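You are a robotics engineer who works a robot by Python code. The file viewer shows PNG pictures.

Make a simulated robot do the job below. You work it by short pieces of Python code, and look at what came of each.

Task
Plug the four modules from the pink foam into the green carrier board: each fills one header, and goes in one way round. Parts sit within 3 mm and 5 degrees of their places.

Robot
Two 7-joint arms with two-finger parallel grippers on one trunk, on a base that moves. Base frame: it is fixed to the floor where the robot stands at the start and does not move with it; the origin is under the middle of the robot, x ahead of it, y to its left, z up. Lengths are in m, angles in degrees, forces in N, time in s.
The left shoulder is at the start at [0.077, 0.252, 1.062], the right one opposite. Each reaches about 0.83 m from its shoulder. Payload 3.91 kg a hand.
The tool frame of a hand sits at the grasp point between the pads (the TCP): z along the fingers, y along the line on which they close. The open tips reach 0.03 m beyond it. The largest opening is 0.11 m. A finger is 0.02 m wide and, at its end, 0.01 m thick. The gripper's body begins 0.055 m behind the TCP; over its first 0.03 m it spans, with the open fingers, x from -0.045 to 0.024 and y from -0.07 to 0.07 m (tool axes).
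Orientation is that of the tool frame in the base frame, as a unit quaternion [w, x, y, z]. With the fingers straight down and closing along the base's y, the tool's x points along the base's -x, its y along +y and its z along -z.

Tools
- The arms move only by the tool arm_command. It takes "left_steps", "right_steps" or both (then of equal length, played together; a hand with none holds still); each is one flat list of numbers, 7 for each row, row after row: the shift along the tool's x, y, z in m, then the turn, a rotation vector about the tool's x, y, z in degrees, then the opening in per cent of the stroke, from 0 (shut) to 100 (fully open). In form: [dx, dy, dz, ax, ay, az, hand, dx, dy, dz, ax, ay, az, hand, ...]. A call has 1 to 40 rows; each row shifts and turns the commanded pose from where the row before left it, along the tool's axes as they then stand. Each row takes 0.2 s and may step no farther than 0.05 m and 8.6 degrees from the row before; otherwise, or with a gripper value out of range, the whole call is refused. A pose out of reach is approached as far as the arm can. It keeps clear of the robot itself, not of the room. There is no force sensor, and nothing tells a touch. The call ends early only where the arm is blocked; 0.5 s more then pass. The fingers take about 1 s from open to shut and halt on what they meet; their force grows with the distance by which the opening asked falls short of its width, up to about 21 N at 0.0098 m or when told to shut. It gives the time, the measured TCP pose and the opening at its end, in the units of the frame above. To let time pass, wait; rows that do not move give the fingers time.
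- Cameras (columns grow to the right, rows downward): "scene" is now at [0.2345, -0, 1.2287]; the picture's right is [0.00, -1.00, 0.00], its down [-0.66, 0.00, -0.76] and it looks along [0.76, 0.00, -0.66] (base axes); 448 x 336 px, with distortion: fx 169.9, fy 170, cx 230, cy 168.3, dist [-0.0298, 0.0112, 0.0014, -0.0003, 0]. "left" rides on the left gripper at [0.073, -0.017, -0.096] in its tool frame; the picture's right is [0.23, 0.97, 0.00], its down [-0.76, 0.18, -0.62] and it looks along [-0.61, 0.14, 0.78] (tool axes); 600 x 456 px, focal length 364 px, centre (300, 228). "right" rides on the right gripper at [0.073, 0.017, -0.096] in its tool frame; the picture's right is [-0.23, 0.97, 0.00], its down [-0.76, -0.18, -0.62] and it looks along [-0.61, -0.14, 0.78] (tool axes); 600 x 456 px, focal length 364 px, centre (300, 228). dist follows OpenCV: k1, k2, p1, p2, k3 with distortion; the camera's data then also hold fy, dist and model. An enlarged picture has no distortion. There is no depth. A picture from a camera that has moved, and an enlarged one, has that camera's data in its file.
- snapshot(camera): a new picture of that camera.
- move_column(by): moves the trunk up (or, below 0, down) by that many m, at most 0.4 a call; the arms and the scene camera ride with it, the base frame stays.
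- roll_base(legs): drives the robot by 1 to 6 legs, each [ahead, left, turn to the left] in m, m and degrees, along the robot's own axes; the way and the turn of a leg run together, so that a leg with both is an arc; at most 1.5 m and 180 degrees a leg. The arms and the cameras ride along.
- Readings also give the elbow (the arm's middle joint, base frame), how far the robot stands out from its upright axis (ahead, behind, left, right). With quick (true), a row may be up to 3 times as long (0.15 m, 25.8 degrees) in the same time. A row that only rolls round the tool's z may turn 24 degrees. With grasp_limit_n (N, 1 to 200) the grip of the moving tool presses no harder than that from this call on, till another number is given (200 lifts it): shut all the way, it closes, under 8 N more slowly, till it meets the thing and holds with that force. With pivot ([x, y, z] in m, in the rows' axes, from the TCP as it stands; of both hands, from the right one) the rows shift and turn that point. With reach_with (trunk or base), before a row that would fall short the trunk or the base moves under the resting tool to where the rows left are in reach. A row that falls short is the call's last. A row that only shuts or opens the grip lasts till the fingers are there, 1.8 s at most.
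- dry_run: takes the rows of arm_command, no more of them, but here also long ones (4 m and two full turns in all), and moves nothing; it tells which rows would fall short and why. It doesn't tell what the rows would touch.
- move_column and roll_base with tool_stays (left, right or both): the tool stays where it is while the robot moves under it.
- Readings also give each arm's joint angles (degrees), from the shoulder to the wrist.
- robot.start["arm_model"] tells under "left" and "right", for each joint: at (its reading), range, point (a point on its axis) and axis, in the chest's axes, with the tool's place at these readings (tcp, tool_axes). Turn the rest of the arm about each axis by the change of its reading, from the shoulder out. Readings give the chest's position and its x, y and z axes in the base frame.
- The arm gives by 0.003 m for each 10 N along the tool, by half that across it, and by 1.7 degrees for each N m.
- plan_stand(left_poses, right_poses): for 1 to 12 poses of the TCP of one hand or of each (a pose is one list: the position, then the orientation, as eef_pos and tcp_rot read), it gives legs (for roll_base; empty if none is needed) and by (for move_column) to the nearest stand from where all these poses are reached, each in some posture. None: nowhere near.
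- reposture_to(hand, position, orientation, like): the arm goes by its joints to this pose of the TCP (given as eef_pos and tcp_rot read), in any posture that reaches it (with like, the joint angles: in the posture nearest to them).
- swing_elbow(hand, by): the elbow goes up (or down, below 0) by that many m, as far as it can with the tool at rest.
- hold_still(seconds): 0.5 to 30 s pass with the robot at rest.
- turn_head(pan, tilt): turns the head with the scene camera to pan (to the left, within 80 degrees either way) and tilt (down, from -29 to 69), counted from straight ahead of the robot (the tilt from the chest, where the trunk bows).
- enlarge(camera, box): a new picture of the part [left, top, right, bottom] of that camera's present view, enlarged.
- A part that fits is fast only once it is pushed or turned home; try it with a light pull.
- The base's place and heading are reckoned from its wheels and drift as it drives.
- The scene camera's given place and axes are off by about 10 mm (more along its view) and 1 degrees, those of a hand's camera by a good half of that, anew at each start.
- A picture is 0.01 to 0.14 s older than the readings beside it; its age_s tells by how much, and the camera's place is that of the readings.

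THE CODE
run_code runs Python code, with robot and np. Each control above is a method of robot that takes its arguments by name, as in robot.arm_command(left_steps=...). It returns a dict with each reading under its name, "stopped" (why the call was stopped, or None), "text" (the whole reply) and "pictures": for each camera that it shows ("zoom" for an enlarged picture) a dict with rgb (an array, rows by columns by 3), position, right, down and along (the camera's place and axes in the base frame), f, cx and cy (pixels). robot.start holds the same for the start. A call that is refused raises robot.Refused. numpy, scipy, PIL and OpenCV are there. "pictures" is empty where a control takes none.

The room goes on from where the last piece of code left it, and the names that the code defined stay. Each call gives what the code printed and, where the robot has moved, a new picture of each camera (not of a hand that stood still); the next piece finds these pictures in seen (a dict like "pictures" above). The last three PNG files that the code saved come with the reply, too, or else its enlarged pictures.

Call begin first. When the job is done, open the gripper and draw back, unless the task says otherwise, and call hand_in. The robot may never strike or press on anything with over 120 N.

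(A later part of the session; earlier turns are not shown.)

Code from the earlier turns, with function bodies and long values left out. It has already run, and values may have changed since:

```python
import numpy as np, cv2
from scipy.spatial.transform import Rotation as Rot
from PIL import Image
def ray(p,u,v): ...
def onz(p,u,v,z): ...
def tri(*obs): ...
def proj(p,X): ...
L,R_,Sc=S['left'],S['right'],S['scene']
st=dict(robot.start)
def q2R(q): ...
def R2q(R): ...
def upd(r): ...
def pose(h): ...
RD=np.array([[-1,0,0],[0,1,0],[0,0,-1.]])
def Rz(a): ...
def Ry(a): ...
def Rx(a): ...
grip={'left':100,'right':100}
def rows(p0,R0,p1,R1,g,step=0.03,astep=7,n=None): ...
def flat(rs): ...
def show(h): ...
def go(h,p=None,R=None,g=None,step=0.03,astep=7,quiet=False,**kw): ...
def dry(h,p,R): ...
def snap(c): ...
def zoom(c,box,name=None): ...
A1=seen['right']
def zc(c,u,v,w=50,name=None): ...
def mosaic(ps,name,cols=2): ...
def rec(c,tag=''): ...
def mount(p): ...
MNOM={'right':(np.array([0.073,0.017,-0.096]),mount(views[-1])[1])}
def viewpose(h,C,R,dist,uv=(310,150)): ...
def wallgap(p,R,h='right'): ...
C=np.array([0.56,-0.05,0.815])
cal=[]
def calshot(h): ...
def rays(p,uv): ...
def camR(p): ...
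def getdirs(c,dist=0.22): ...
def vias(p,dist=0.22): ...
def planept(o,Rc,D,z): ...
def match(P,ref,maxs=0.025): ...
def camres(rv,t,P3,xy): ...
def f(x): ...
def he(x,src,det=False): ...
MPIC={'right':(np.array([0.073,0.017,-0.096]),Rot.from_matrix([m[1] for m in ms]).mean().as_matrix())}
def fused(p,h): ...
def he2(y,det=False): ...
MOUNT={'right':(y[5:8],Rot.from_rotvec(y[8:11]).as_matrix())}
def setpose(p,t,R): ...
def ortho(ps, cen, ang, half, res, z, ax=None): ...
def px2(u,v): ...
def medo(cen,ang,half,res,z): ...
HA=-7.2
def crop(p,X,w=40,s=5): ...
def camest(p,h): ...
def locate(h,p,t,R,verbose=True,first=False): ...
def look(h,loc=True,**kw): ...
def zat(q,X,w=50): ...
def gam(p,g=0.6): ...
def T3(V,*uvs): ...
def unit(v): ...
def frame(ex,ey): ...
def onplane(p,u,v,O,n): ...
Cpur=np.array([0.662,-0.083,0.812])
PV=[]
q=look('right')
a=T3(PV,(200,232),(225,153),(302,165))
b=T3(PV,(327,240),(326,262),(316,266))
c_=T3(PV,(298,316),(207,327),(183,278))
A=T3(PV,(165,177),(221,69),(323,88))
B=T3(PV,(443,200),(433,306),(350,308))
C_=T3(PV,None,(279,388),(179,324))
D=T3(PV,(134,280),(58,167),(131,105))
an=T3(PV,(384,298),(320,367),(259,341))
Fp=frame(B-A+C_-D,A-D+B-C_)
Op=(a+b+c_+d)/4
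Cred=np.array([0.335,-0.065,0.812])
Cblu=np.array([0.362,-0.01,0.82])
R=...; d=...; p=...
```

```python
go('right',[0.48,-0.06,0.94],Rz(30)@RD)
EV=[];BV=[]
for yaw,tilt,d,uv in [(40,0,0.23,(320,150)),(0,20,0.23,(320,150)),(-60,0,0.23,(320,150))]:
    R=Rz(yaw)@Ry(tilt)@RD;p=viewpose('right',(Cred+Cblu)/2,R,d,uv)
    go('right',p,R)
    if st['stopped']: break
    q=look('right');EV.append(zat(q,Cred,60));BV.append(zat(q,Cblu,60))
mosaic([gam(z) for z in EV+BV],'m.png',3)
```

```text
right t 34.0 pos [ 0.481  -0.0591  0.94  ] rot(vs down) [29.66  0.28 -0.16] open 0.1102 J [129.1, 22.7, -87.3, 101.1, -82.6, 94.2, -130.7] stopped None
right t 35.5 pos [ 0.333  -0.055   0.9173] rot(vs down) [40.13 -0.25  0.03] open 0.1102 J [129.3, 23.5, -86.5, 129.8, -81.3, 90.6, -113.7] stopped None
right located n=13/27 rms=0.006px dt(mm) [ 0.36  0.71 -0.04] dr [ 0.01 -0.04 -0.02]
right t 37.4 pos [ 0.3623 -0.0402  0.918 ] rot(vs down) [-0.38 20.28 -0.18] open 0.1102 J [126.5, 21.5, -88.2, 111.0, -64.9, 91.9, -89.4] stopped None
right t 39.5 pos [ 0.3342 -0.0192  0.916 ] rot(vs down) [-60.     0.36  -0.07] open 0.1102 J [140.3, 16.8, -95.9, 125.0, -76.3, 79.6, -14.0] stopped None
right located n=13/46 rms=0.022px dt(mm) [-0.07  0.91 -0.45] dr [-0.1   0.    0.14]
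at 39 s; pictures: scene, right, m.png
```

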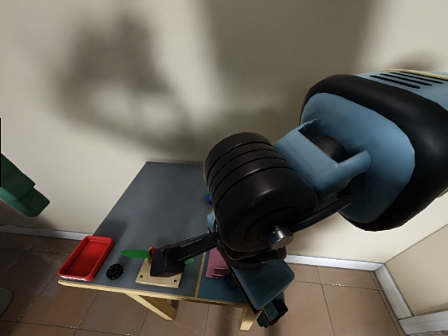

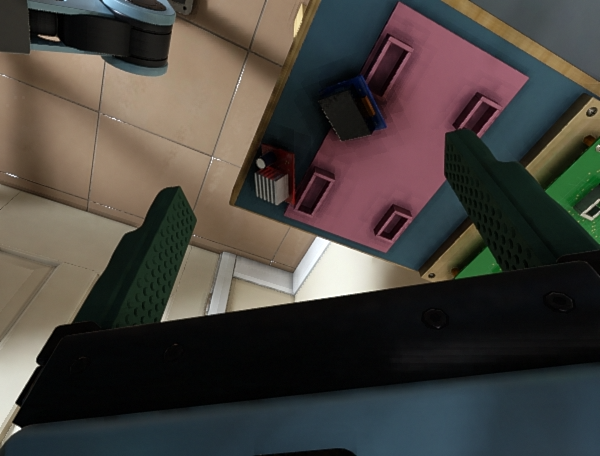

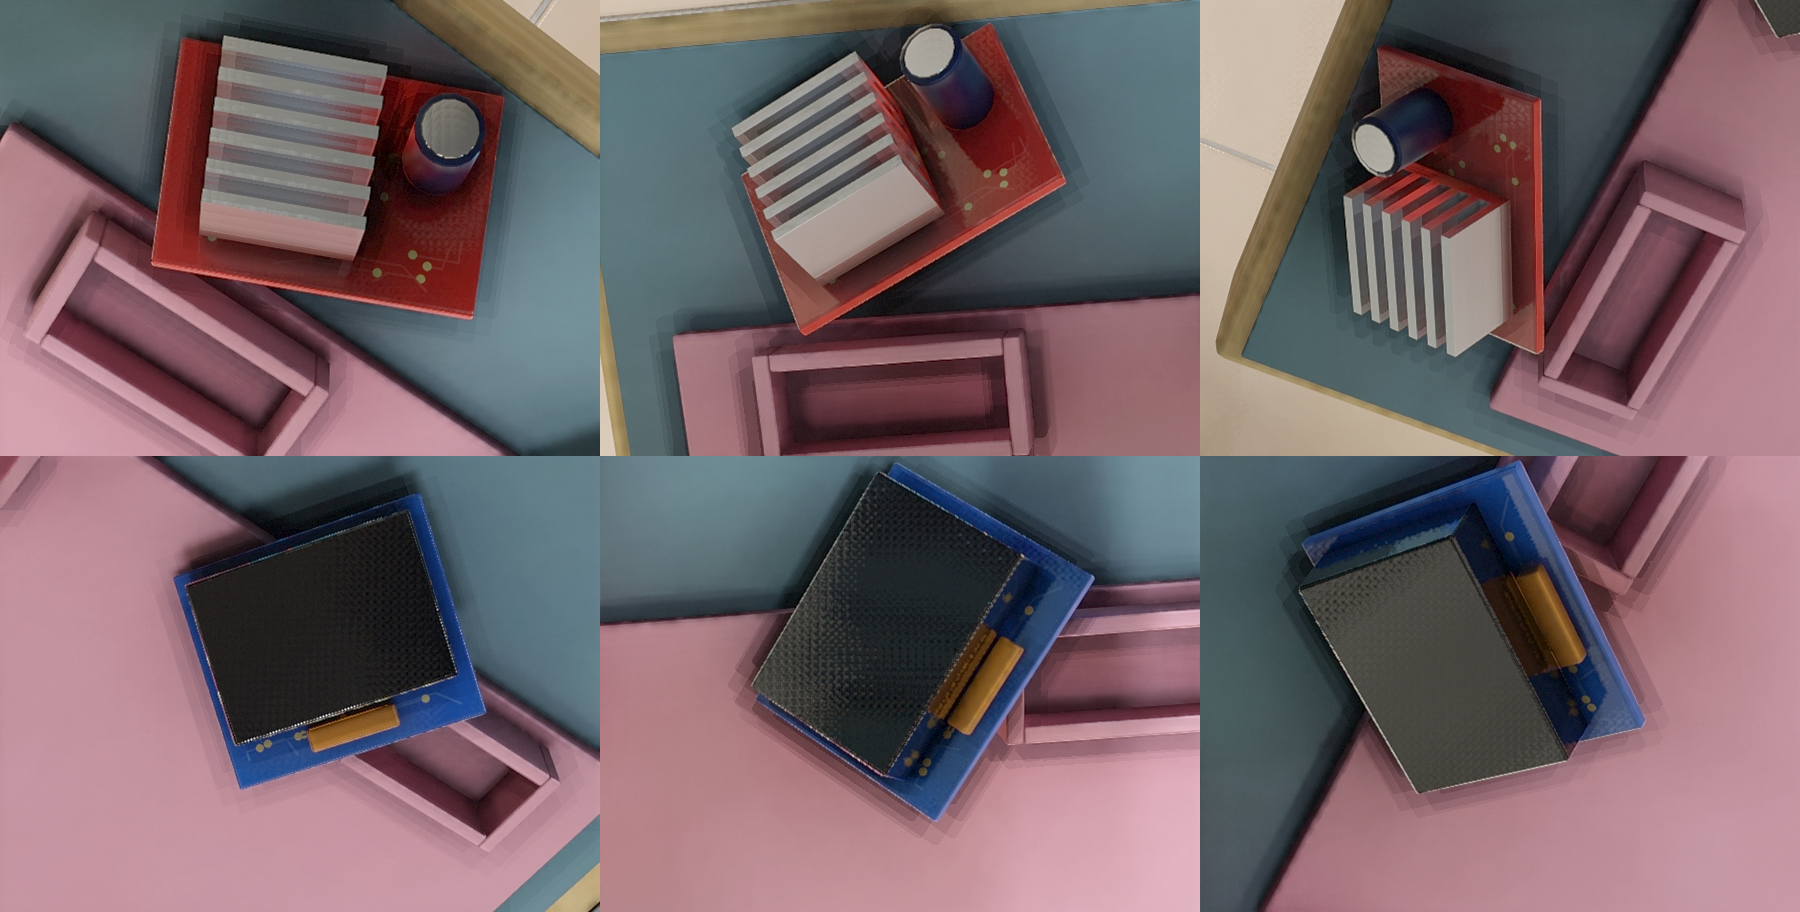

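```python
def modfit(V,top,pcb):
    t=[T3(V,*u) for u in top];P=[T3(V,*u) for u in pcb]
    ex=t[1]-t[0]+t[2]-t[3]+P[1]-P[0]+P[2]-P[3];ey=t[0]-t[3]+t[1]-t[2]+P[0]-P[3]+P[1]-P[2]
    if np.cross(ex,ey)[2]<0: ey=-ey
    F=frame(ex,ey);O=np.mean(t,0);print(F,O,'yaw',np.degrees(np.arctan2(F[1,0],F[0,0])),'tilt',np.degrees(np.arccos(F[2,2])))
    for X in t+P: print((F.T@(X-O)*1000).round(2))
    return F,O
Fe,Oe=modfit(EV,[[(224,36),(132,129),(153,314)],[(387,66),(256,52),(144,197)],[(366,224),(302,160),(250,238)],[(201,198),(176,240),(254,356)]],
 [[(181,39),(142,175),None],[(504,97),(389,24),(178,47)],[(473,314),(464,177),(336,102)],[(152,261),(202,330),(337,353)]])
Fb,Ob=modfit(BV,[[(187,129),(153,229),(219,338)],[(409,55),(280,16),(100,135)],[(456,219),(423,99),(255,81)],[(236,289),(287,319),(366,305)]],
 [[(174,121),(157,247),None],[(416,39),(292,8),(103,88)],[(485,258),(491,121),(317,9)],[(240,333),(333,365),(440,272)]])
print('cap');X=T3(EV,(449,128),(329,51),(176,148));print(Fe.T@(X-Oe))
print('pocket near red');T3(EV,(25,337),None,(435-0,415));T3(EV,(317,367),(421,333),(441,196))
print('pocket near blue');T3(BV,None,(409,287),(428,137));T3(BV,(559,325),None,None) if 0 else None
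print('foam corner');T3(EV,(8,126),(74,336),(292,409))
```

```text
[ 0.3191 -0.082   0.8149] [0.12 0.16 0.11]
[ 0.3138 -0.0649  0.8145] [0.12 0.15 0.15]
[ 0.327  -0.0607  0.8246] [0.29 0.13 0.41]
[ 0.3326 -0.0778  0.8248] [0.13 0.21 0.14]
[ 0.3248 -0.0853  0.8021] [0.15 0.15]
[ 0.3135 -0.0495  0.8019] [0.1  0.1  0.03]
[ 0.333  -0.0432  0.817 ] [0.27 0.22 0.33]
[ 0.3443 -0.079   0.8174] [0.07 0.15 0.09]
[[-0.3005 -0.7692 -0.564 ]
 [ 0.9537 -0.2475 -0.1707]
 [-0.0083 -0.5892  0.808 ]] [ 0.3231 -0.0713  0.8197] yaw 107.48813315278385 tilt 36.10152777605836
[-8.89  8.58  0.2 ]
[8.97 8.67 0.01]
[ 8.93 -8.56 -0.04]
[-9.01 -8.69 -0.17]
[-13.67  12.48 -12.78]
[ 23.87  12.51 -12.68]
[ 23.85 -13.   -12.55]
[-13.67 -12.97 -12.5 ]
[ 0.3595 -0.0279  0.8131] [0.33 0.2  0.32]
[ 0.3373 -0.0086  0.8136] [0.32 0.32 0.34]
[0.3494 0.0051 0.8245] [0.25 0.4  0.34]
[ 0.3714 -0.0142  0.8249] [0.28 0.5  0.3 ]
[ 0.3631 -0.0275  0.8044] [0.28 0.28]
[ 0.3373 -0.0061  0.806 ] [0.11 0.11 0.07]
[0.3537 0.0131 0.8218] [0.07 0.1  0.08]
[ 0.3787 -0.0091  0.8221] [0.21 0.26 0.15]
[[-0.7579 -0.5486 -0.3531]
 [ 0.6523 -0.6311 -0.4197]
 [ 0.0074 -0.5484  0.8362]] [ 0.3544 -0.0114  0.819 ] yaw 139.2804648729256 tilt 33.26098647545748
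[-14.69  10.85   0.19]
[14.73 10.59  0.29]
[ 14.6  -10.7   -0.59]
[-14.64 -10.74   0.11]
[-17.21  13.37  -8.5 ]
[16.38 13.19 -7.11]
[ 16.59 -16.58  -7.73]
[-16.92 -16.45  -6.93]
cap
[ 0.3158 -0.056   0.8161] [0.09 0.26 0.23]
[ 0.0169  0.0039 -0.0014]
pocket near red
[ 0.3617 -0.0885  0.8125] [0.1 0.1]
[ 0.3507 -0.0544  0.8103] [1.09 1.6  1.19]
pocket near blue
[0.373  0.0023 0.8142] [0.16 0.16]
foam corner
[ 0.3429 -0.0993  0.8041] [0.34 0.2  0.44]
at 39 s; pictures: none, as the robot has not moved
```

```python
go('right',[0.36,-0.08,0.97],Rz(-30)@RD)
go('right',[0.38,-0.30,1.0],RD)
p=rec('left');MPIC['left']=mount(p);print(MPIC['left'])
MOUNT['left']=(np.array([0.073,-0.017,-0.096]),MPIC['left'][1]);MNOM['left']=MOUNT['left']
planL=[]
for yaw,tilt,roll,d in [(0,0,0,0.23),(0,10,0,0.22),(-40,0,0,0.23),(-30,-20,0,0.25),(0,-20,0,0.24),(45,-12,0,0.24),(45,12,0,0.22),(90,0,0,0.23),(80,20,0,0.22),(20,0,-15,0.23),(0,0,15,0.28)]:
    R=Rz(yaw)@Ry(tilt)@Rx(roll)@RD;p=viewpose('left',C,R,d,(290,150))
    g=wallgap(p,R,'left')[0]
    if g<0.045: p[0]-=0.045-g
    planL.append((p,R));print(yaw,tilt,p,wallgap(p,R,'left'))
go('left',[0.5,0.1,1.0],RD)
```

```text
right t 40.9 pos [ 0.3589 -0.0788  0.9706] rot(vs down) [-29.66  -0.36  -0.02] open 0.1102 J [140.6, 29.1, -89.2, 125.9, -71.4, 88.6, -53.6] stopped None
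right t 42.9 pos [ 0.3802 -0.3004  1.0003] rot(vs down) [ 0.11 -0.11 -0.11] open 0.1102 J [139.4, 68.4, -83.1, 128.5, -70.6, 103.6, -117.4] stopped None
(array([ 0.0744, -0.0163, -0.0959]), array([[ 0.2248, -0.763 , -0.6062],
       [ 0.9745,  0.1756,  0.1404],
       [-0.0007, -0.6222,  0.7828]]))
0 0 [ 0.532  -0.0501  0.9249] (np.float64(0.115), np.float64(0.883))
0 10 [ 0.5543 -0.0494  0.9185] (np.float64(0.053), np.float64(0.877))
-40 0 [ 0.5385 -0.0321  0.9249] (np.float64(0.083), np.float64(0.883))
-30 -20 [ 0.4914 -0.0122  0.9226] (np.float64(0.169), np.float64(0.882))
0 -20 [ 0.4889 -0.0508  0.9157] (np.float64(0.186), np.float64(0.875))
45 -12 [ 0.5207 -0.0905  0.9246] (np.float64(0.089), np.float64(0.883))
45 12 [ 0.5491 -0.051   0.9187] (np.float64(0.045), np.float64(0.877))
90 0 [ 0.5551 -0.078   0.9249] (np.float64(0.045), np.float64(0.883))
80 20 [ 0.5555 -0.0377  0.918 ] (np.float64(0.045), np.float64(0.878))
20 0 [ 0.524  -0.0329  0.9212] (np.float64(0.113), np.float64(0.862))
0 0 [ 0.5101 -0.0937  0.9635] (np.float64(0.123), np.float64(0.904))
left t 45.0 pos [0.4998 0.0978 1.0008] rot(vs down) [0.11 0.11 0.11] open 0.1099 J [138.0, 27.0, -87.6, 97.2, 105.1, -97.6, 71.4] stopped None
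at 45 s; pictures: scene, right, left
```

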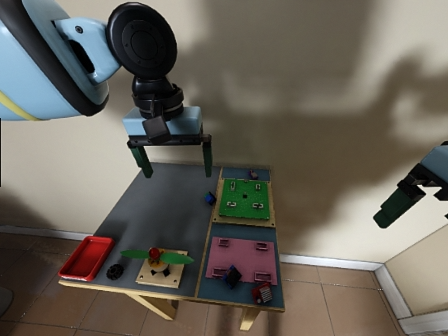

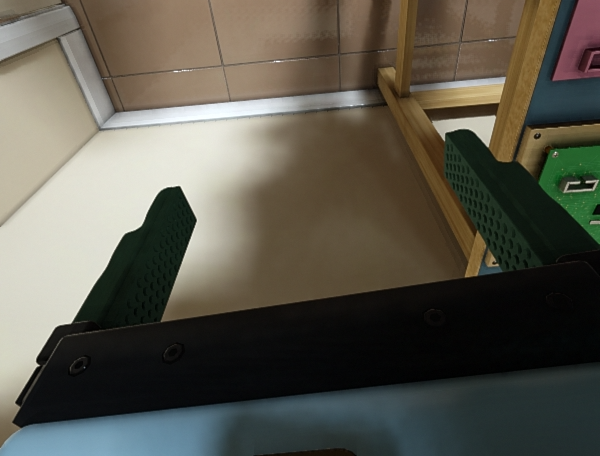

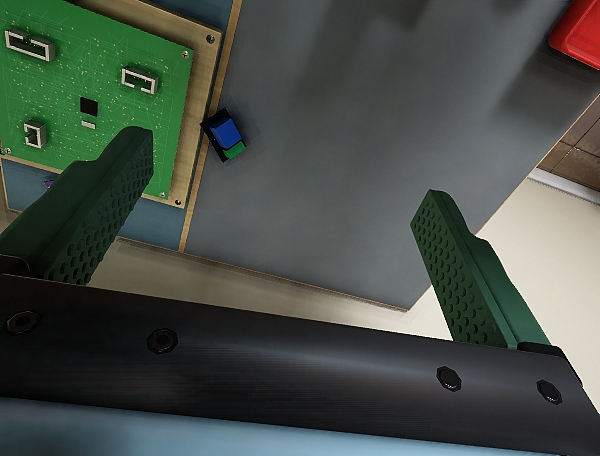

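```python
calL=[]
for i,(p,R) in enumerate(planL):
    go('left',p,R)
    if st['stopped']: break
    q=look('left',first=(len(calL)==0))
    if q['raw']['loc']:
        calL.append(q)
        if len(calL)==1:
            t,Rf=fused(q['raw'],'left');MOUNT['left']=(Rf.T@(q['t']-t),Rf.T@q['R']);print(MOUNT['left'])
```

```text
left t 46.7 pos [ 0.5306 -0.0504  0.9232] rot(vs down) [0.11 0.11 0.11] open 0.1099 J [129.6, 1.9, -91.1, 73.8, 97.3, -91.3, 71.9] stopped None
left located n=184/211 rms=0.019px dt(mm) [-5.13  1.87  1.87] dr [ 0.   -0.5   0.17]
(array([ 0.0781, -0.0151, -0.0979]), array([[ 0.2277, -0.757 , -0.6125],
       [ 0.9737,  0.1778,  0.1423],
       [ 0.0012, -0.6288,  0.7776]]))
left t 47.5 pos [ 0.5542 -0.0485  0.9182] rot(vs down) [-0.46 10.1  -0.04] open 0.1099 J [127.0, -3.7, -89.6, 55.7, 102.5, -97.8, 59.9] stopped None
left located n=176/201 rms=0.019px dt(mm) [-0.17  0.08  0.32] dr [0.03 0.   0.05]
left t 49.0 pos [ 0.5396 -0.0327  0.9276] rot(vs down) [-40.24  -0.43   0.16] open 0.1099 J [132.0, 4.5, -91.0, 75.2, 98.5, -91.6, 30.6] stopped None
left located n=179/201 rms=0.020px dt(mm) [-0.64  0.72 -0.42] dr [0.02 0.03 0.11]
left t 50.2 pos [ 0.4898 -0.0125  0.9224] rot(vs down) [-29.64 -20.33  -0.23] open 0.1099 J [131.6, 18.2, -92.3, 107.8, 80.7, -77.7, 61.9] stopped None
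left located n=186/202 rms=0.015px dt(mm) [-0.45  0.44 -0.57] dr [-0.05  0.   -0.01]
left t 51.6 pos [ 0.4901 -0.0507  0.9142] rot(vs down) [  0.04 -19.81   0.46] open 0.1099 J [133.5, 5.6, -94.9, 98.5, 80.3, -86.2, 93.8] stopped None
left located n=180/198 rms=0.013px dt(mm) [-0.62  0.18 -0.47] dr [-0.02  0.03  0.1 ]
left t 53.4 pos [ 0.5211 -0.0905  0.9251] rot(vs down) [ 44.95 -11.7   -0.25] open 0.1099 J [130.6, -7.8, -92.2, 70.4, 88.8, -95.9, 122.4] stopped None
left located n=178/198 rms=0.015px dt(mm) [-0.94 -0.92  0.33] dr [0.05 0.03 0.08]
left t 54.6 pos [ 0.5482 -0.0513  0.9174] rot(vs down) [44.83 12.01  0.11] open 0.1099 J [123.6, 2.2, -84.1, 65.1, 100.2, -92.3, 108.6] stopped None
left located n=167/187 rms=0.023px dt(mm) [0.21 0.52 0.96] dr [ 0.05 -0.01  0.09]
left t 56.5 pos [ 0.5554 -0.0773  0.9272] rot(vs down) [90.16 -0.24  0.08] open 0.1099 J [130.3, -5.6, -91.1, 60.2, 97.6, -92.4, 155.9] stopped None
left located n=176/202 rms=0.017px dt(mm) [-0.21 -0.62 -0.38] dr [ 0.07 -0.06  0.01]
left t 57.8 pos [ 0.5551 -0.0379  0.9165] rot(vs down) [79.96 20.16 -0.39] open 0.1099 J [122.1, 11.9, -82.7, 77.2, 99.2, -80.1, 144.8] stopped None
left located n=175/208 rms=0.018px dt(mm) [-0.33  0.05  0.03] dr [-0.08 -0.04  0.05]
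left t 60.0 pos [ 0.5249 -0.0316  0.9208] rot(vs down) [ 20.08   0.05 -14.8 ] open 0.1099 J [124.5, 13.7, -84.7, 90.0, 90.3, -81.1, 96.5] stopped None
left located n=180/203 rms=0.019px dt(mm) [-0.52 -0.94 -0.03] dr [-0.02  0.02 -0.03]
left t 61.6 pos [ 0.5104 -0.0876  0.9591] rot(vs down) [ 2.04 -0.32 11.7 ] open 0.1099 J [133.2, -11.5, -89.1, 60.8, 96.3, -105.3, 74.2] stopped None
left located n=185/207 rms=0.017px dt(mm) [-0.33 -0.62 -0.08] dr [0.03 0.06 0.1 ]
at 62 s; pictures: scene, left, 270_zoom.png, 271_zoom.png, 272_zoom.png
```

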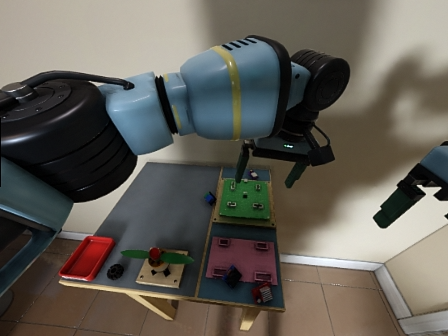

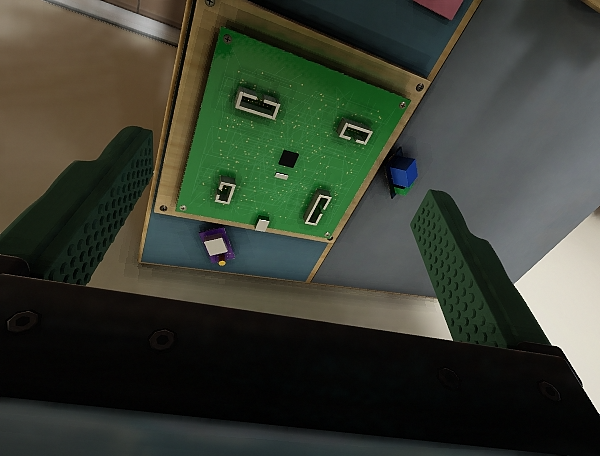

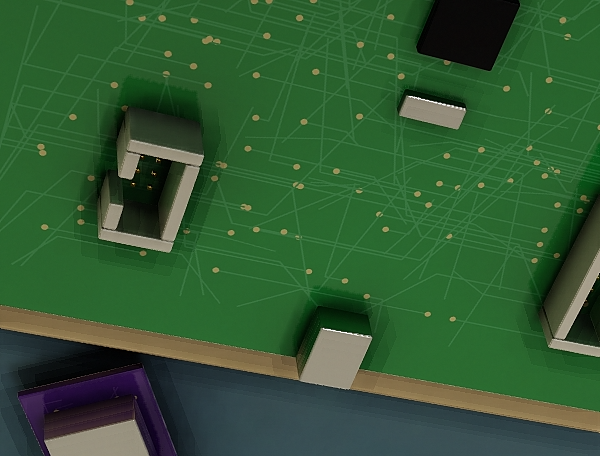

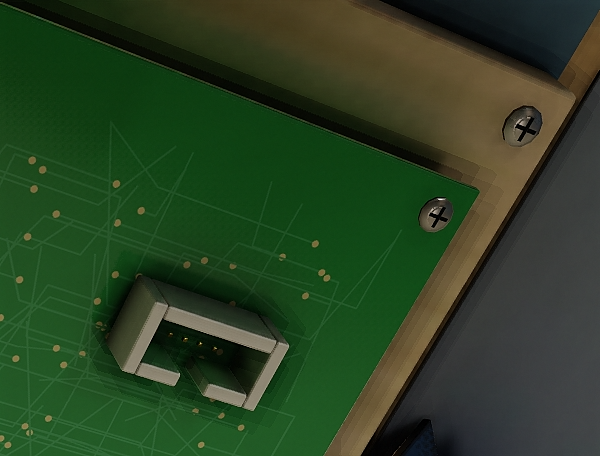

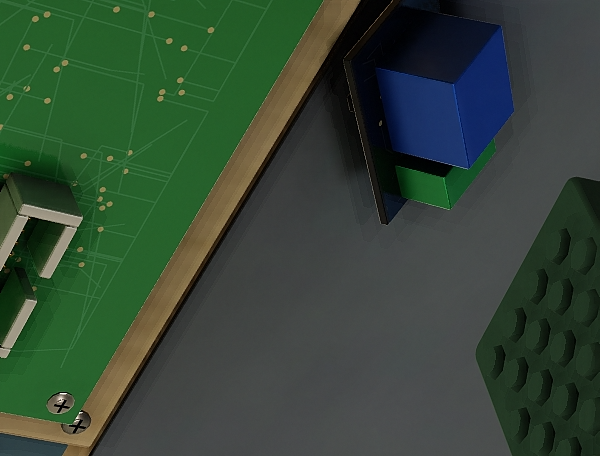

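```python
ms=[mount(q['raw']) for q in calL]
MPIC['left']=(np.mean([m[0] for m in ms],0),Rot.from_matrix([m[1] for m in ms]).mean().as_matrix())
mm=[]
for q in calL:
    t,Rf=fused(q['raw'],'left');mm.append((Rf.T@(q['t']-t),Rf.T@q['R']))
MOUNT['left']=(np.mean([m[0] for m in mm],0),Rot.from_matrix([m[1] for m in mm]).mean().as_matrix());MNOM['left']=MOUNT['left']
print(MOUNT['left'][0],np.std([m[0] for m in mm],0))
def fixold(p,h):
    tm,Rm=MPIC[h];R=camR(p)@Rm.T;t=p['position']-R@tm;return setpose(p,t+R@MOUNT[h][0],R@MOUNT[h][1])
Lf=fixold(L,'left');A1f=fixold(A1,'right')
print('prop tip',tri((Lf,273,63),(A1f,482,140)));print('hub',tri((Lf,349,97),(Sc,155,253)))
go('left',[0.5,0.03,0.97],RD)
Rl=Rz(-143)@Ry(-30)@RD;pl=viewpose('left',[0.345,-0.04,0.81],Rl,0.32,(290,215));print(pl,wallgap(pl,Rl,'left'),pl+Rl@MOUNT['left'][0])
dry('left',pl,Rl)
```

```text
[ 0.0777 -0.0152 -0.0983] [0.0004 0.0003 0.0004]
prop tip (array([0.3733, 0.0669, 0.8612]), array([0.0012, 0.0012]))
hub (array([0.369 , 0.1357, 0.9105]), array([0.0038, 0.0038]))
left t 62.9 pos [0.4998 0.0299 0.9704] rot(vs down) [ 0.12 -0.23 -0.23] open 0.1099 J [131.3, 16.7, -84.6, 92.2, 98.7, -97.3, 76.6] stopped None
[0.4729 0.0816 0.8904] (np.float64(0.11), np.float64(0.852)) [0.5567 0.1638 0.9367]
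every row is in reach
at 63 s; pictures: scene, left
```

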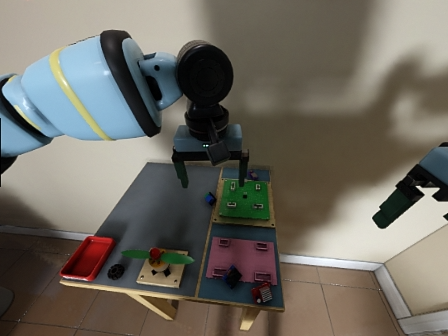

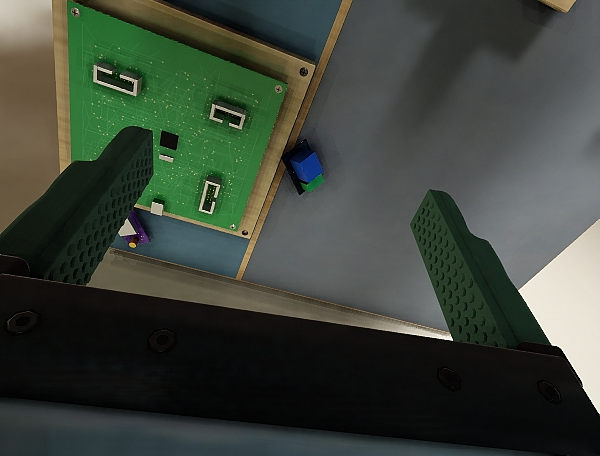

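```python
Rl=Rz(-150)@Ry(-30)@RD;pl=viewpose('left',[0.345,-0.04,0.81],Rl,0.32,(290,215));print(pl,wallgap(pl,Rl,'left'))
go('left',pl+[0,0,0.07],Rz(-150)@RD)
go('left',pl,Rl);print(st['stands out'])
q=look('left');LE=zat(q,[0.333,-0.063,0.808]);LB=zat(q,[0.36,-0.003,0.812])
mosaic([gam(LE,0.5),gam(LB,0.5)],'m.png',2)
```

```text
[0.4868 0.0651 0.8904] (np.float64(0.085), np.float64(0.852))
left t 67.6 pos [0.4879 0.065  0.9607] rot(vs down) [-150.2    -0.05   -0.25] open 0.1099 J [126.6, 22.3, -78.5, 99.2, 95.9, -102.4, -72.2] stopped None
left t 68.9 pos [0.4859 0.0654 0.8904] rot(vs down) [-149.96  -30.08   -0.16] open 0.1099 J [111.1, 23.5, -74.5, 85.3, 109.3, -99.0, -85.4] stopped None
[0.631, 0.311, 0.433, 0.616]
left located n=81/147 rms=0.015px dt(mm) [ 0.91 -0.55 -0.54] dr [ 0.01 -0.01 -0.03]
at 69 s; pictures: scene, left, m.png
```

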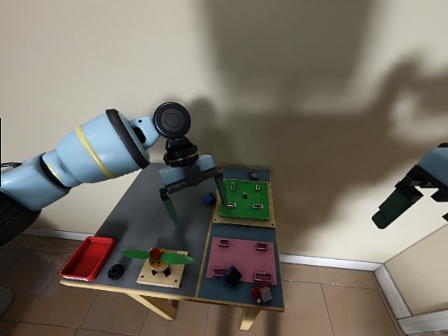

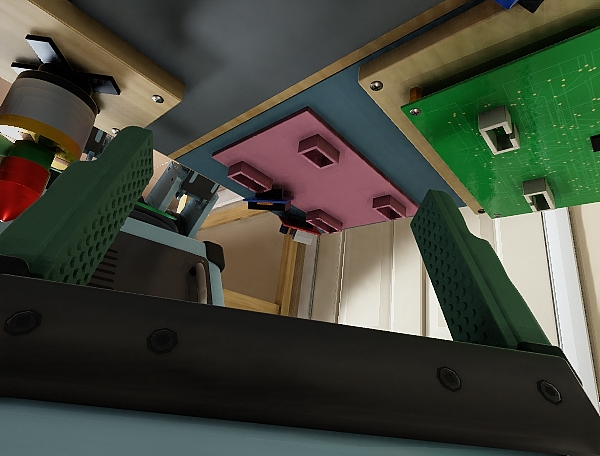

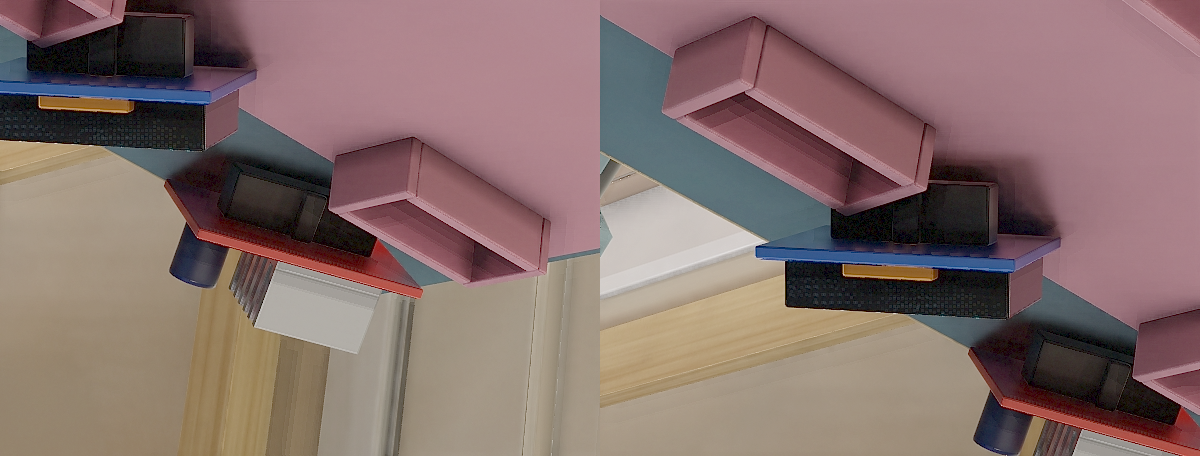

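```python
def inmod(p,u,v,F,O,ax,val):
    X=onplane(p,u,v,O+F[:,ax]*val,F[:,ax]);return (F.T@(X-O)*1000).round(2)
print('blue pcb',inmod(LB,157,255,Fb,Ob,1,-0.0165),inmod(LB,415,265,Fb,Ob,1,-0.0165))
print('blue plug',inmod(LB,232,238,Fb,Ob,1,-0.003),inmod(LB,388,246,Fb,Ob,1,-0.003),inmod(LB,388,184,Fb,Ob,1,-0.003))
print('red pcb',inmod(LE,197,232,Fe,Oe,1,-0.013),inmod(LE,422,292,Fe,Oe,1,-0.013))
print('red plug',inmod(LE,229,217,Fe,Oe,1,-0.003),inmod(LE,373,256,Fe,Oe,1,-0.003),inmod(LE,240,174,Fe,Oe,1,-0.003))
qr=look('right',loc=False)
W1=zat(qr,[0.64,-0.5,0.0],80)
U=Rz(HA)@[1,0,0];Vv=Rz(HA)@[0,1,0]
for uv in ((104,113),(370,89)): X=onz(qr,*uv,0);print(X,X@U)
f=cal[0]['ff'];print([onz(f,*uv,0.8)@U for uv in ((226,287),(405,276))])
Image.fromarray(W1['rgb']).save('m.png')
```

```text
blue pcb [ 16.49 -16.5   -8.64] [-17.02 -16.5   -8.82]
blue plug [10.69 -3.   -9.57] [-10.49  -3.    -9.39] [-10.39  -3.   -17.49]
red pcb [ 24.22 -13.   -13.7 ] [-13.52 -13.   -14.35]
red plug [ 17.03  -3.   -15.02] [ -7.76  -3.   -15.44] [ 17.74  -3.   -22.02]
[ 0.5868 -0.9776  0.    ] 0.7047387940142896
[ 0.6919 -0.164   0.    ] 0.7069669874763785
[np.float64(0.7115710599733267), np.float64(0.7132980425522425)]
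at 69 s; pictures: m.png
```

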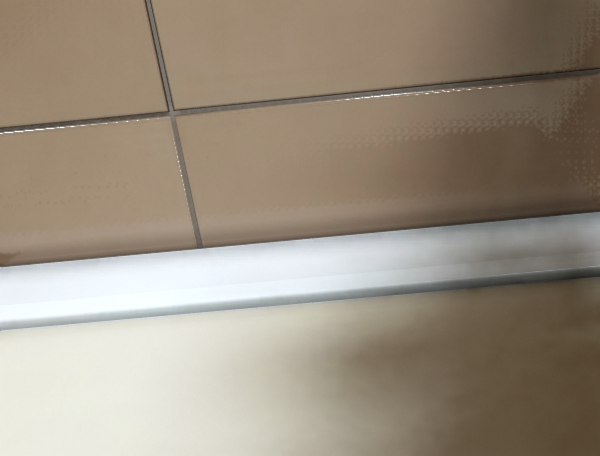

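```python
def wallgap(p,R,h='right'):
    s=1 if h=='right' else -1
    pts=[(np.array([0,0,-0.225]),0.06),(np.array([0.078,0.015*s,-0.115]),0.035),(np.array([0,0.07,0.03]),0.012),(np.array([0,-0.07,0.03]),0.012),(np.array([-0.02,0.06,-0.08]),0.03),(np.array([-0.02,-0.06,-0.08]),0.03)]
    g=[];zs=[]
    for q,r in pts:
        X=p+R@q;g.append(0.718-X@U-r);zs.append(X[2]-r)
    return float(round(min(g),3)),float(round(min(zs),3))
Ro=Rz(-100)@Ry(-32)@RD;po=viewpose('left',[0.56,-0.04,0.84],Ro,0.29,(290,235));print(po,wallgap(po,Ro,'left'),po+Ro@MOUNT['left'][0])
go('left',[0.53,0.11,0.92],Ro)
go('left',po,Ro)
go('right',[0.50,-0.12,0.96],Rz(HA)@RD,g=25)
go('right',[0.56,-0.05,0.90],Rz(HA)@RD)
qo=look('left');qr=look('right')
p,R=pose('right');tip=p+R@[0,0,0.027]
F1=[zat(qr,tip,80),zat(qo,tip,60)];mosaic([gam(z) for z in F1],'m.png')
```

```text
[0.5676 0.1163 0.8885] (0.078, 0.851) [0.5731 0.2351 0.9307]
left t 71.0 pos [0.5296 0.1093 0.9199] rot(vs down) [-99.67 -32.05   0.16] open 0.1099 J [111.6, 38.9, -71.6, 96.3, 105.0, -79.0, -44.1] stopped None
left t 71.8 pos [0.5678 0.1174 0.889 ] rot(vs down) [-100.4   -32.23    0.05] open 0.1099 J [109.3, 35.3, -72.0, 85.5, 104.1, -79.7, -53.0] stopped None
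right t 73.9 pos [ 0.4998 -0.1194  0.9617] rot(vs down) [-7.11  0.11 -0.12] open 0.0276 J [136.5, 31.0, -93.1, 101.2, -77.1, 91.9, -102.8] stopped None
right t 75.4 pos [ 0.5609 -0.0502  0.9   ] rot(vs down) [-6.99  0.36  0.32] open 0.0276 J [130.8, 16.1, -97.7, 81.3, -80.7, 85.9, -108.6] stopped None
left located n=119/137 rms=0.026px dt(mm) [ 0.52 -0.2   1.04] dr [ 0.   -0.04 -0.02]
right located n=168/187 rms=0.018px dt(mm) [-0.18  0.07  0.61] dr [ 0.02 -0.02 -0.06]
at 75 s; pictures: scene, right, left, m.png
```

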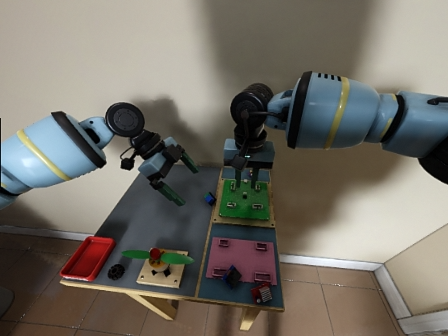

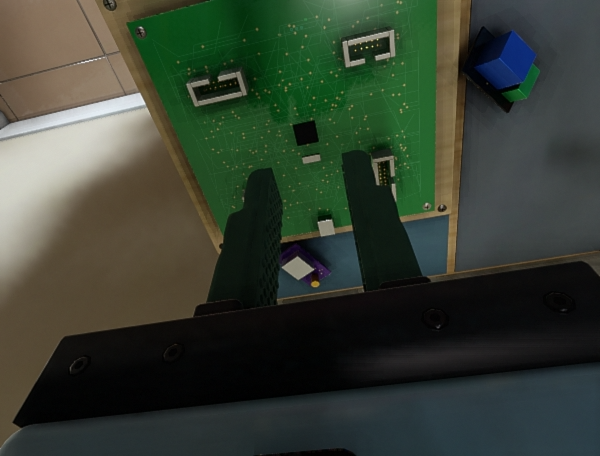

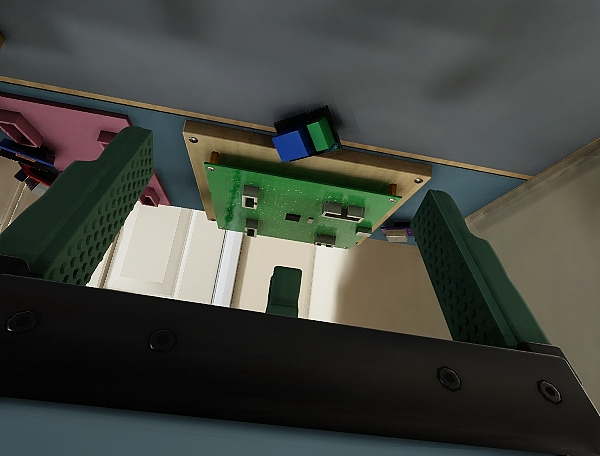

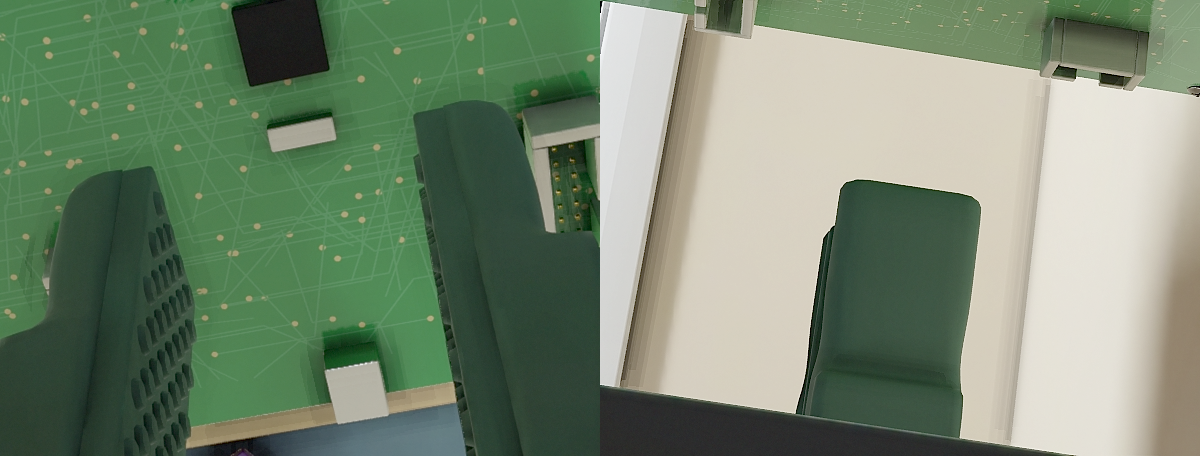

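```python
def vtool(q):
    tm,Rm=MOUNT[q['cam']];R=q['R']@Rm.T;return q['t']-R@tm,R
tv,Rv=vtool(qr)
print(inmod(F1[1],238,181,Rv,tv,1,0.016),inmod(F1[1],382,198,Rv,tv,1,0.016))
print(inmod(F1[0],152,166,Rv,tv,2,0.0292),inmod(F1[0],415,113,Rv,tv,2,0.0292))
def rel(h,d,rv=(0,0,0),n=1,g=None,**kw):
    if g is not None: grip[h]=g
    return upd(robot.arm_command(**{h+'_steps':flat([list(np.array(d)/n)+list(np.array(rv)/n)+[grip[h]]]*n)},**kw))
def eul(R): return Rot.from_matrix(R@RD.T).as_euler('ZYX',degrees=True).round(2)
t0=tv.copy();R0=Rv.copy()
for d in ([0,0,0],[0.0005,0,0],[0,0.0005,0],[0,0,0.01],[0,0,0],[-0.0005,-0.0005,-0.01]):
    rel('right',d);q=look('right',verbose=False);t,R=vtool(q);print(d,(R0.T@(t-t0)*1000).round(2),eul(R),st['time'])
Image.fromarray(np.zeros((4,4,3),np.uint8)).save('m.png')
```

```text
[10.71 16.   30.12] [-11.33  16.    30.79]
[  9.69 -14.38  29.2 ] [ 9.76 15.13 29.2 ]
[0, 0, 0] [ 0.17 -0.03  0.36] [-7.05  0.23  0.27] 75.7
[0.0005, 0, 0] [0.24 0.02 0.24] [-7.04  0.22  0.28] 76.0
[0, 0.0005, 0] [0.31 0.96 0.15] [-7.04  0.2   0.26] 76.4
[0, 0, 0.01] [ 0.03  0.81 11.  ] [-7.06  0.26  0.23] 77.0
[0, 0, 0] [ 0.3   0.96 10.84] [-7.05  0.22  0.26] 77.2
[-0.0005, -0.0005, -0.01] [-0.57  1.2   1.24] [-7.05  0.22  0.31] 77.8
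at 78 s; pictures: scene
```

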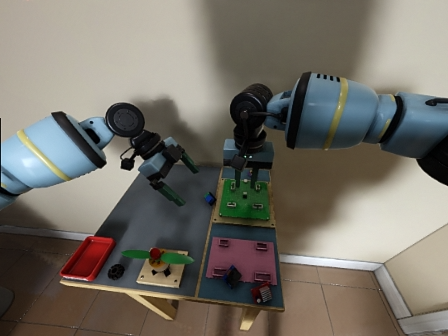

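```python
def wait(s=0.5): return upd(robot.hold_still(seconds=s))
def vt(h='right'):
    q=look(h,verbose=False);assert q['raw']['loc'];return vtool(q)
wait(1);t0,R0=vt();tp=t0.copy()
for d in ([0,0,0],[0,0,0],[0.0005,0,0],[0.0005,0,0],[0.0005,0,0],[0,-0.0005,0],[0,-0.0005,0],[0,-0.0005,0],[0,0,0.005],[0,0,0.005],[-0.0015,0.0015,-0.01]):
    rel('right',d);t1,R=vt();wait(1);t,R=vt();print(d,'step',(R0.T@(t-tp)*1000).round(2),'settle',(R0.T@(t-t1)*1000).round(2),'tot',(R0.T@(t-t0)*1000).round(2),eul(R),st['time'],st['chest position']);tp=t
Image.fromarray(np.zeros((4,4,3),np.uint8)).save('m.png')
```

```text
[0, 0, 0] step [-0.01 -0.04  0.02] settle [-0.02 -0.05  0.02] tot [-0.01 -0.04  0.02] [-7.05  0.22  0.28] 80.0 [0.0601, 0.0008, 1.0726]
[0, 0, 0] step [0.   0.   0.01] settle [0.01 0.01 0.  ] tot [-0.01 -0.04  0.02] [-7.05  0.23  0.27] 81.3 [0.0601, 0.0008, 1.0726]
[0.0005, 0, 0] step [ 0.95 -0.13 -0.04] settle [-0.1  -0.07 -0.2 ] tot [ 0.94 -0.17 -0.01] [-7.06  0.23  0.25] 82.8 [0.0601, 0.0008, 1.0726]
[0.0005, 0, 0] step [0.05 0.05 0.04] settle [0.02 0.04 0.  ] tot [ 0.99 -0.11  0.03] [-7.05  0.22  0.25] 84.1 [0.0601, 0.0008, 1.0726]
[0.0005, 0, 0] step [ 0.94 -0.18 -0.06] settle [-0.18 -0.06 -0.17] tot [ 1.94 -0.29 -0.03] [-7.06  0.23  0.27] 85.6 [0.0601, 0.0008, 1.0726]
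[0, -0.0005, 0] step [-0.15 -1.01  0.03] settle [-0.05 -0.02 -0.03] tot [ 1.79 -1.3  -0.  ] [-7.05  0.22  0.27] 87.1 [0.0601, 0.0008, 1.0726]
[0, -0.0005, 0] step [0.04 0.04 0.01] settle [0.02 0.02 0.01] tot [ 1.83 -1.26  0.01] [-7.05  0.22  0.26] 88.4 [0.0601, 0.0008, 1.0726]
[0, -0.0005, 0] step [-0.15 -1.   -1.04] settle [ 0.03 -0.08 -0.12] tot [ 1.68 -2.26 -1.03] [-7.05  0.21  0.27] 89.9 [0.0601, 0.0008, 1.0726]
[0, 0, 0.005] step [-0.01 -0.02  4.99] settle [ 0.02  0.09 -0.1 ] tot [ 1.67 -2.28  3.96] [-7.05  0.23  0.26] 91.4 [0.0601, 0.0008, 1.0726]
[0, 0, 0.005] step [-0.01 -0.05  4.99] settle [ 0.04  0.14 -0.11] tot [ 1.66 -2.33  8.96] [-7.05  0.22  0.26] 92.9 [0.0601, 0.0008, 1.0726]
[-0.0015, 0.0015, -0.01] step [-1.43  1.58 -8.99] settle [ 0.05 -0.02  0.03] tot [ 0.23 -0.76 -0.03] [-7.04  0.23  0.26] 94.5 [0.0601, 0.0008, 1.0726]
at 95 s; pictures: scene
```

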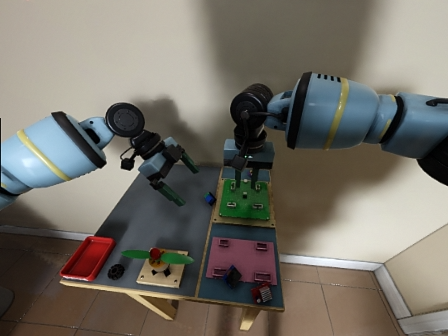

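```python
TIP=np.array([-0.0003,0.0004,0.0304])
def graspose(F,O,xdir,depth,off=(0,0)):
    z=-F[:,2];x=unit(xdir);R=np.c_[x,np.cross(z,x),z]
    return O+F@[off[0],off[1],-depth]-R@TIP,R
pg,Rg=graspose(Fe,Oe,Fe[:,0],0.008,(0.001,0));print(pg,eul(Rg))
go('right',[0.42,-0.08,0.94],Rz(-50)@RD)
dry('right',pg-Rg[:,2]*0.05,Rg);dry('right',pg,Rg)
pb,Rbl=graspose(Fb,Ob,-Fb[:,1],0.006);print(pb,eul(Rbl));dry('right',pb,Rbl)
print(robot.plan_stand(right_poses=[list(pg)+R2q(Rg),list(pb)+R2q(Rbl)]))
```

```text
[ 0.3098 -0.074   0.8376] [-72.51  -0.48  36.1 ]
right t 96.4 pos [ 0.4185 -0.0794  0.9403] rot(vs down) [-50.31  -0.21   0.1 ] open 0.0276 J [139.4, 28.3, -96.0, 116.4, -75.7, 85.5, -43.0] stopped None
right hand would fall short: row 4, 5, 6 (row 4: joint 4 at its end (1 is at the shoulder); short by 0.019 m and 5.0 degrees; the last pose is in reach with the trunk moved by 0.15 m; with reach_with the robot looks for a place from which the rows are in reach)
right hand would fall short: row 4, 5, 6 (row 4: joint 4 at its end (1 is at the shoulder); short by 0.008 m and 2.0 degrees; the last pose is in reach with the trunk moved by 0.1 m; with reach_with the robot looks for a place from which the rows are in reach)
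[ 0.3457 -0.0212  0.8396] [-131.     33.26   -0.51]
every row is in reach
{'stopped': None, 'text': 'legs: []\nby: 0.1', 'legs': [], 'by': 0.1, 'pictures': {}}
at 96 s; pictures: scene, right
```

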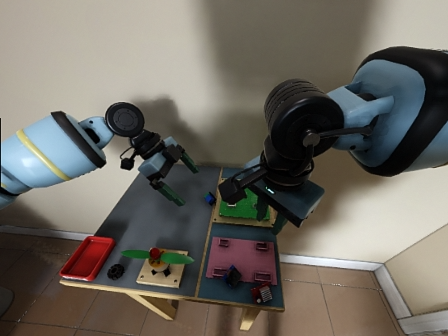

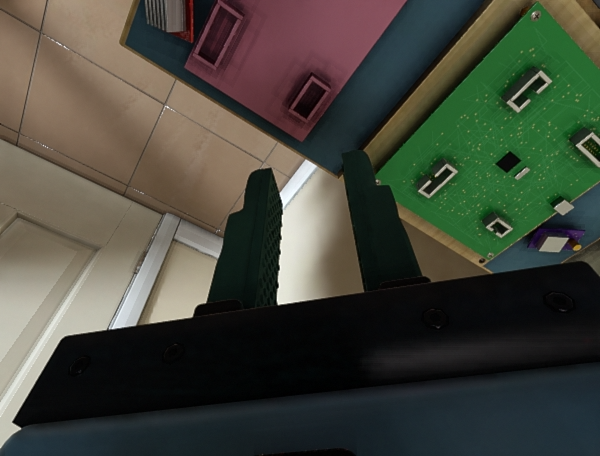

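```python
def box(x0,x1,y0,y1,z0,z1): return np.array([[x,y,z] for z in(z1,z0) for (x,y) in((x0,y1),(x1,y1),(x1,y0),(x0,y0))])/1000
EDG=[(0,1),(1,2),(2,3),(3,0),(4,5),(5,6),(6,7),(7,4),(0,4),(1,5),(2,6),(3,7)]
MOD={'blue':dict(top=box(-14.65,14.65,-10.7,10.7,-7.5,0),pcb=box(-16.8,16.8,-16.5,13.3,-9.1,-7.5),plug=box(-10.7,10.7,-4.6,1.4,-17.1,-9.1)),
 'red':dict(top=box(-8.95,8.95,-8.63,8.63,-12.6,0),pcb=box(-13.67,23.86,-13,12.5,-14.2,-12.6),plug=box(-7.6,17.8,-3.25,2.75,-22.2,-14.2)),
 'relay':dict(top=box(-9.4,9.4,-7.53,7.53,-15,0),pcb=box(-14.76,22.72,-12.7,12.8,-16.6,-15),plug=box(-4.7,12.7,-3,3,-24.6,-16.6)),
 'purple':dict(top=box(-8.98,8.98,-7.9,7.9,-6.95,0),pcb=box(-13.8,26.06,-11,10.8,-8.55,-6.95),plug=box(-0.6,12.8,-3,3,-16.5,-8.55))}
def overlay(p,name,F,O,parts=('top','pcb'),g=0.6,sc=1,im=None):
    if im is None:
        im=gam(p,g).copy()
        if sc!=1: im=cv2.resize(im,None,fx=sc,fy=sc,interpolation=cv2.INTER_CUBIC)
    for k in parts:
        uv=proj(p,O+MOD[name][k]@F.T)*sc-0.5;col={'top':(255,255,0),'pcb':(0,255,255),'plug':(255,0,255)}[k]
        for i,j in (EDG if k=='plug' else EDG[:4]): cv2.line(im,tuple((uv[i]*16).astype(int)),tuple((uv[j]*16).astype(int)),col,1,cv2.LINE_AA,4)
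    return im
pb,Rbl=graspose(Fb,Ob,-Fb[:,1],0.006,(0,-0.001))
go('right',[0.35,-0.04,0.92],Rz(-131)@RD,g=32)
go('right',pb-Rbl[:,2]*0.036,Rbl);wait()
q=look('right');z=zat(q,Ob,90);Image.fromarray(overlay(z,'blue',Fb,Ob,sc=1.5)).save('m.png')
print(inmod(z,0,0,Fb,Ob,2,0))
```

```text
right t 99.3 pos [ 0.3503 -0.0408  0.9182] rot(vs down) [-130.97    0.25   -0.27] open 0.0345 J [144.4, 20.5, -101.7, 125.3, -74.8, 75.1, 51.7] stopped None
right t 100.6 pos [ 0.3365 -0.0356  0.8816] rot(vs down) [-130.7    26.26   -0.42] open 0.0345 J [138.6, 27.3, -107.9, 143.8, -115.9, 62.8, 75.1] stopped None
[ 31.75 -43.24  -0.  ]
at 101 s; pictures: scene, right, m.png
```

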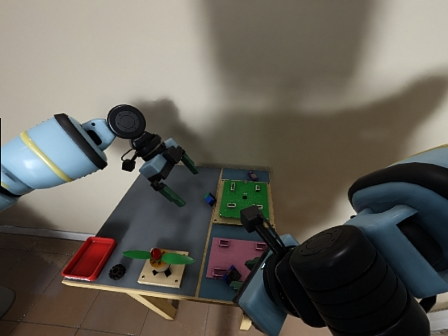

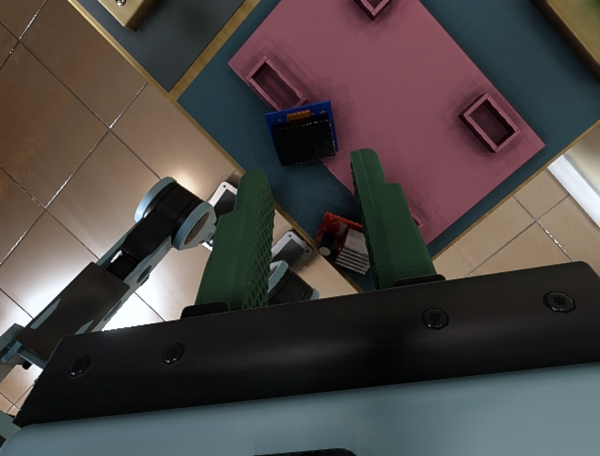

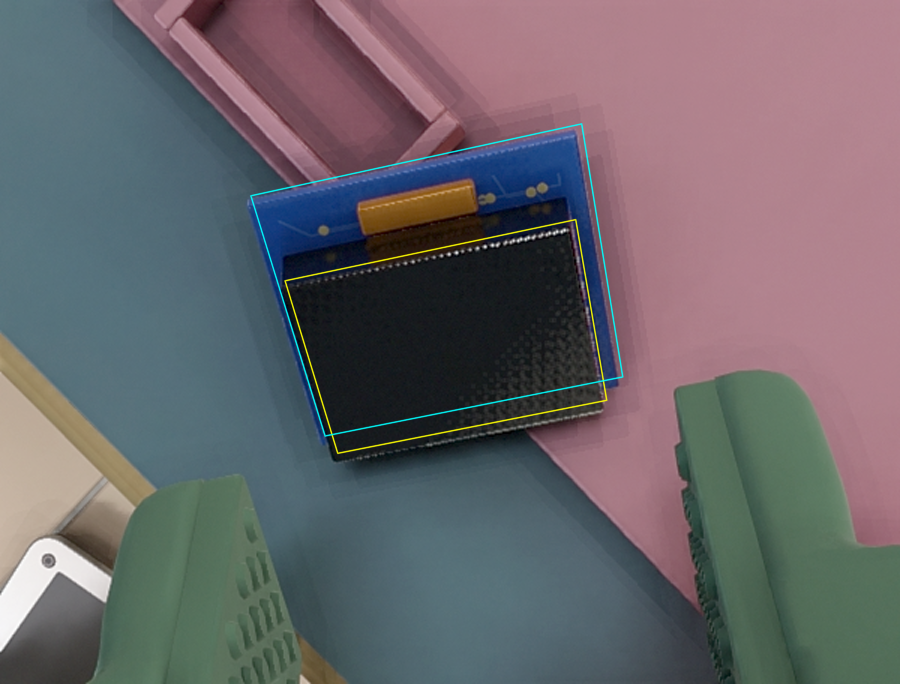

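```python
def go(h,p=None,R=None,g=None,step=0.03,astep=7,quiet=False,**kw):
    p0,R0=pose(h)
    p=p0 if p is None else np.array(p,float); R=R0 if R is None else R
    if g is not None: grip[h]=g
    rs=rows(p0,R0,p,R,grip[h],step,astep)
    for i in range(0,len(rs),40):
        r=upd(robot.arm_command(**{h+'_steps':flat(rs[i:i+40])},**kw))
        if r['stopped']: break
    if not quiet: show(h)
    p1,R1=pose(h);e=np.linalg.norm(p1-p);ea=np.degrees(Rot.from_matrix(R1@R.T).magnitude())
    if r['stopped'] or e>0.006 or ea>1.5:
        print(r['text']);raise RuntimeError('fell short %.4f %.1f'%(e,ea))
    return r
r=upd(robot.move_column(by=0.13));print(r['text'])
dry('right',pb-Rbl[:,2]*0.036,Rbl);dry('right',pg-Rg[:,2]*0.04,Rg)
```

```text
time: 103.3
left_eef_pos: [0.5682, 0.1159, 1.0178]
left_tcp_rot: [0.177, 0.738, 0.616, -0.213]
left_opening: 0.1099
left_joint angles: [84.0, 24.2, -47.5, 75.6, 86.2, -95.3, -57.3]
left_elbow: [0.3371, 0.3695, 1.0827]
right_eef_pos: [0.3388, -0.0357, 1.0091]
right_tcp_rot: [-0.096, 0.885, 0.407, 0.204]
right_opening: 0.0345
right_joint angles: [93.4, 30.8, -78.6, 138.3, -118.6, 87.0, 54.1]
right_elbow: [0.3371, -0.3979, 1.1193]
trunk travel left (down, up): [-0.455, 0.059]
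robot x, y, heading: [0.0011, 0.0025, -0.0]
stands out: [0.645, 0.28, 0.45, 0.464]
chest position: [0.026, -0.0002, 1.2055]
chest axes: [[0.9409, 0.0, -0.3387], [0.0, 1.0, -0.0001], [0.3387, 0.0001, 0.9409]]
head pan, tilt: [0.0, 41.0]
every row is in reach
every row is in reach
at 103 s; pictures: scene, right, left
```

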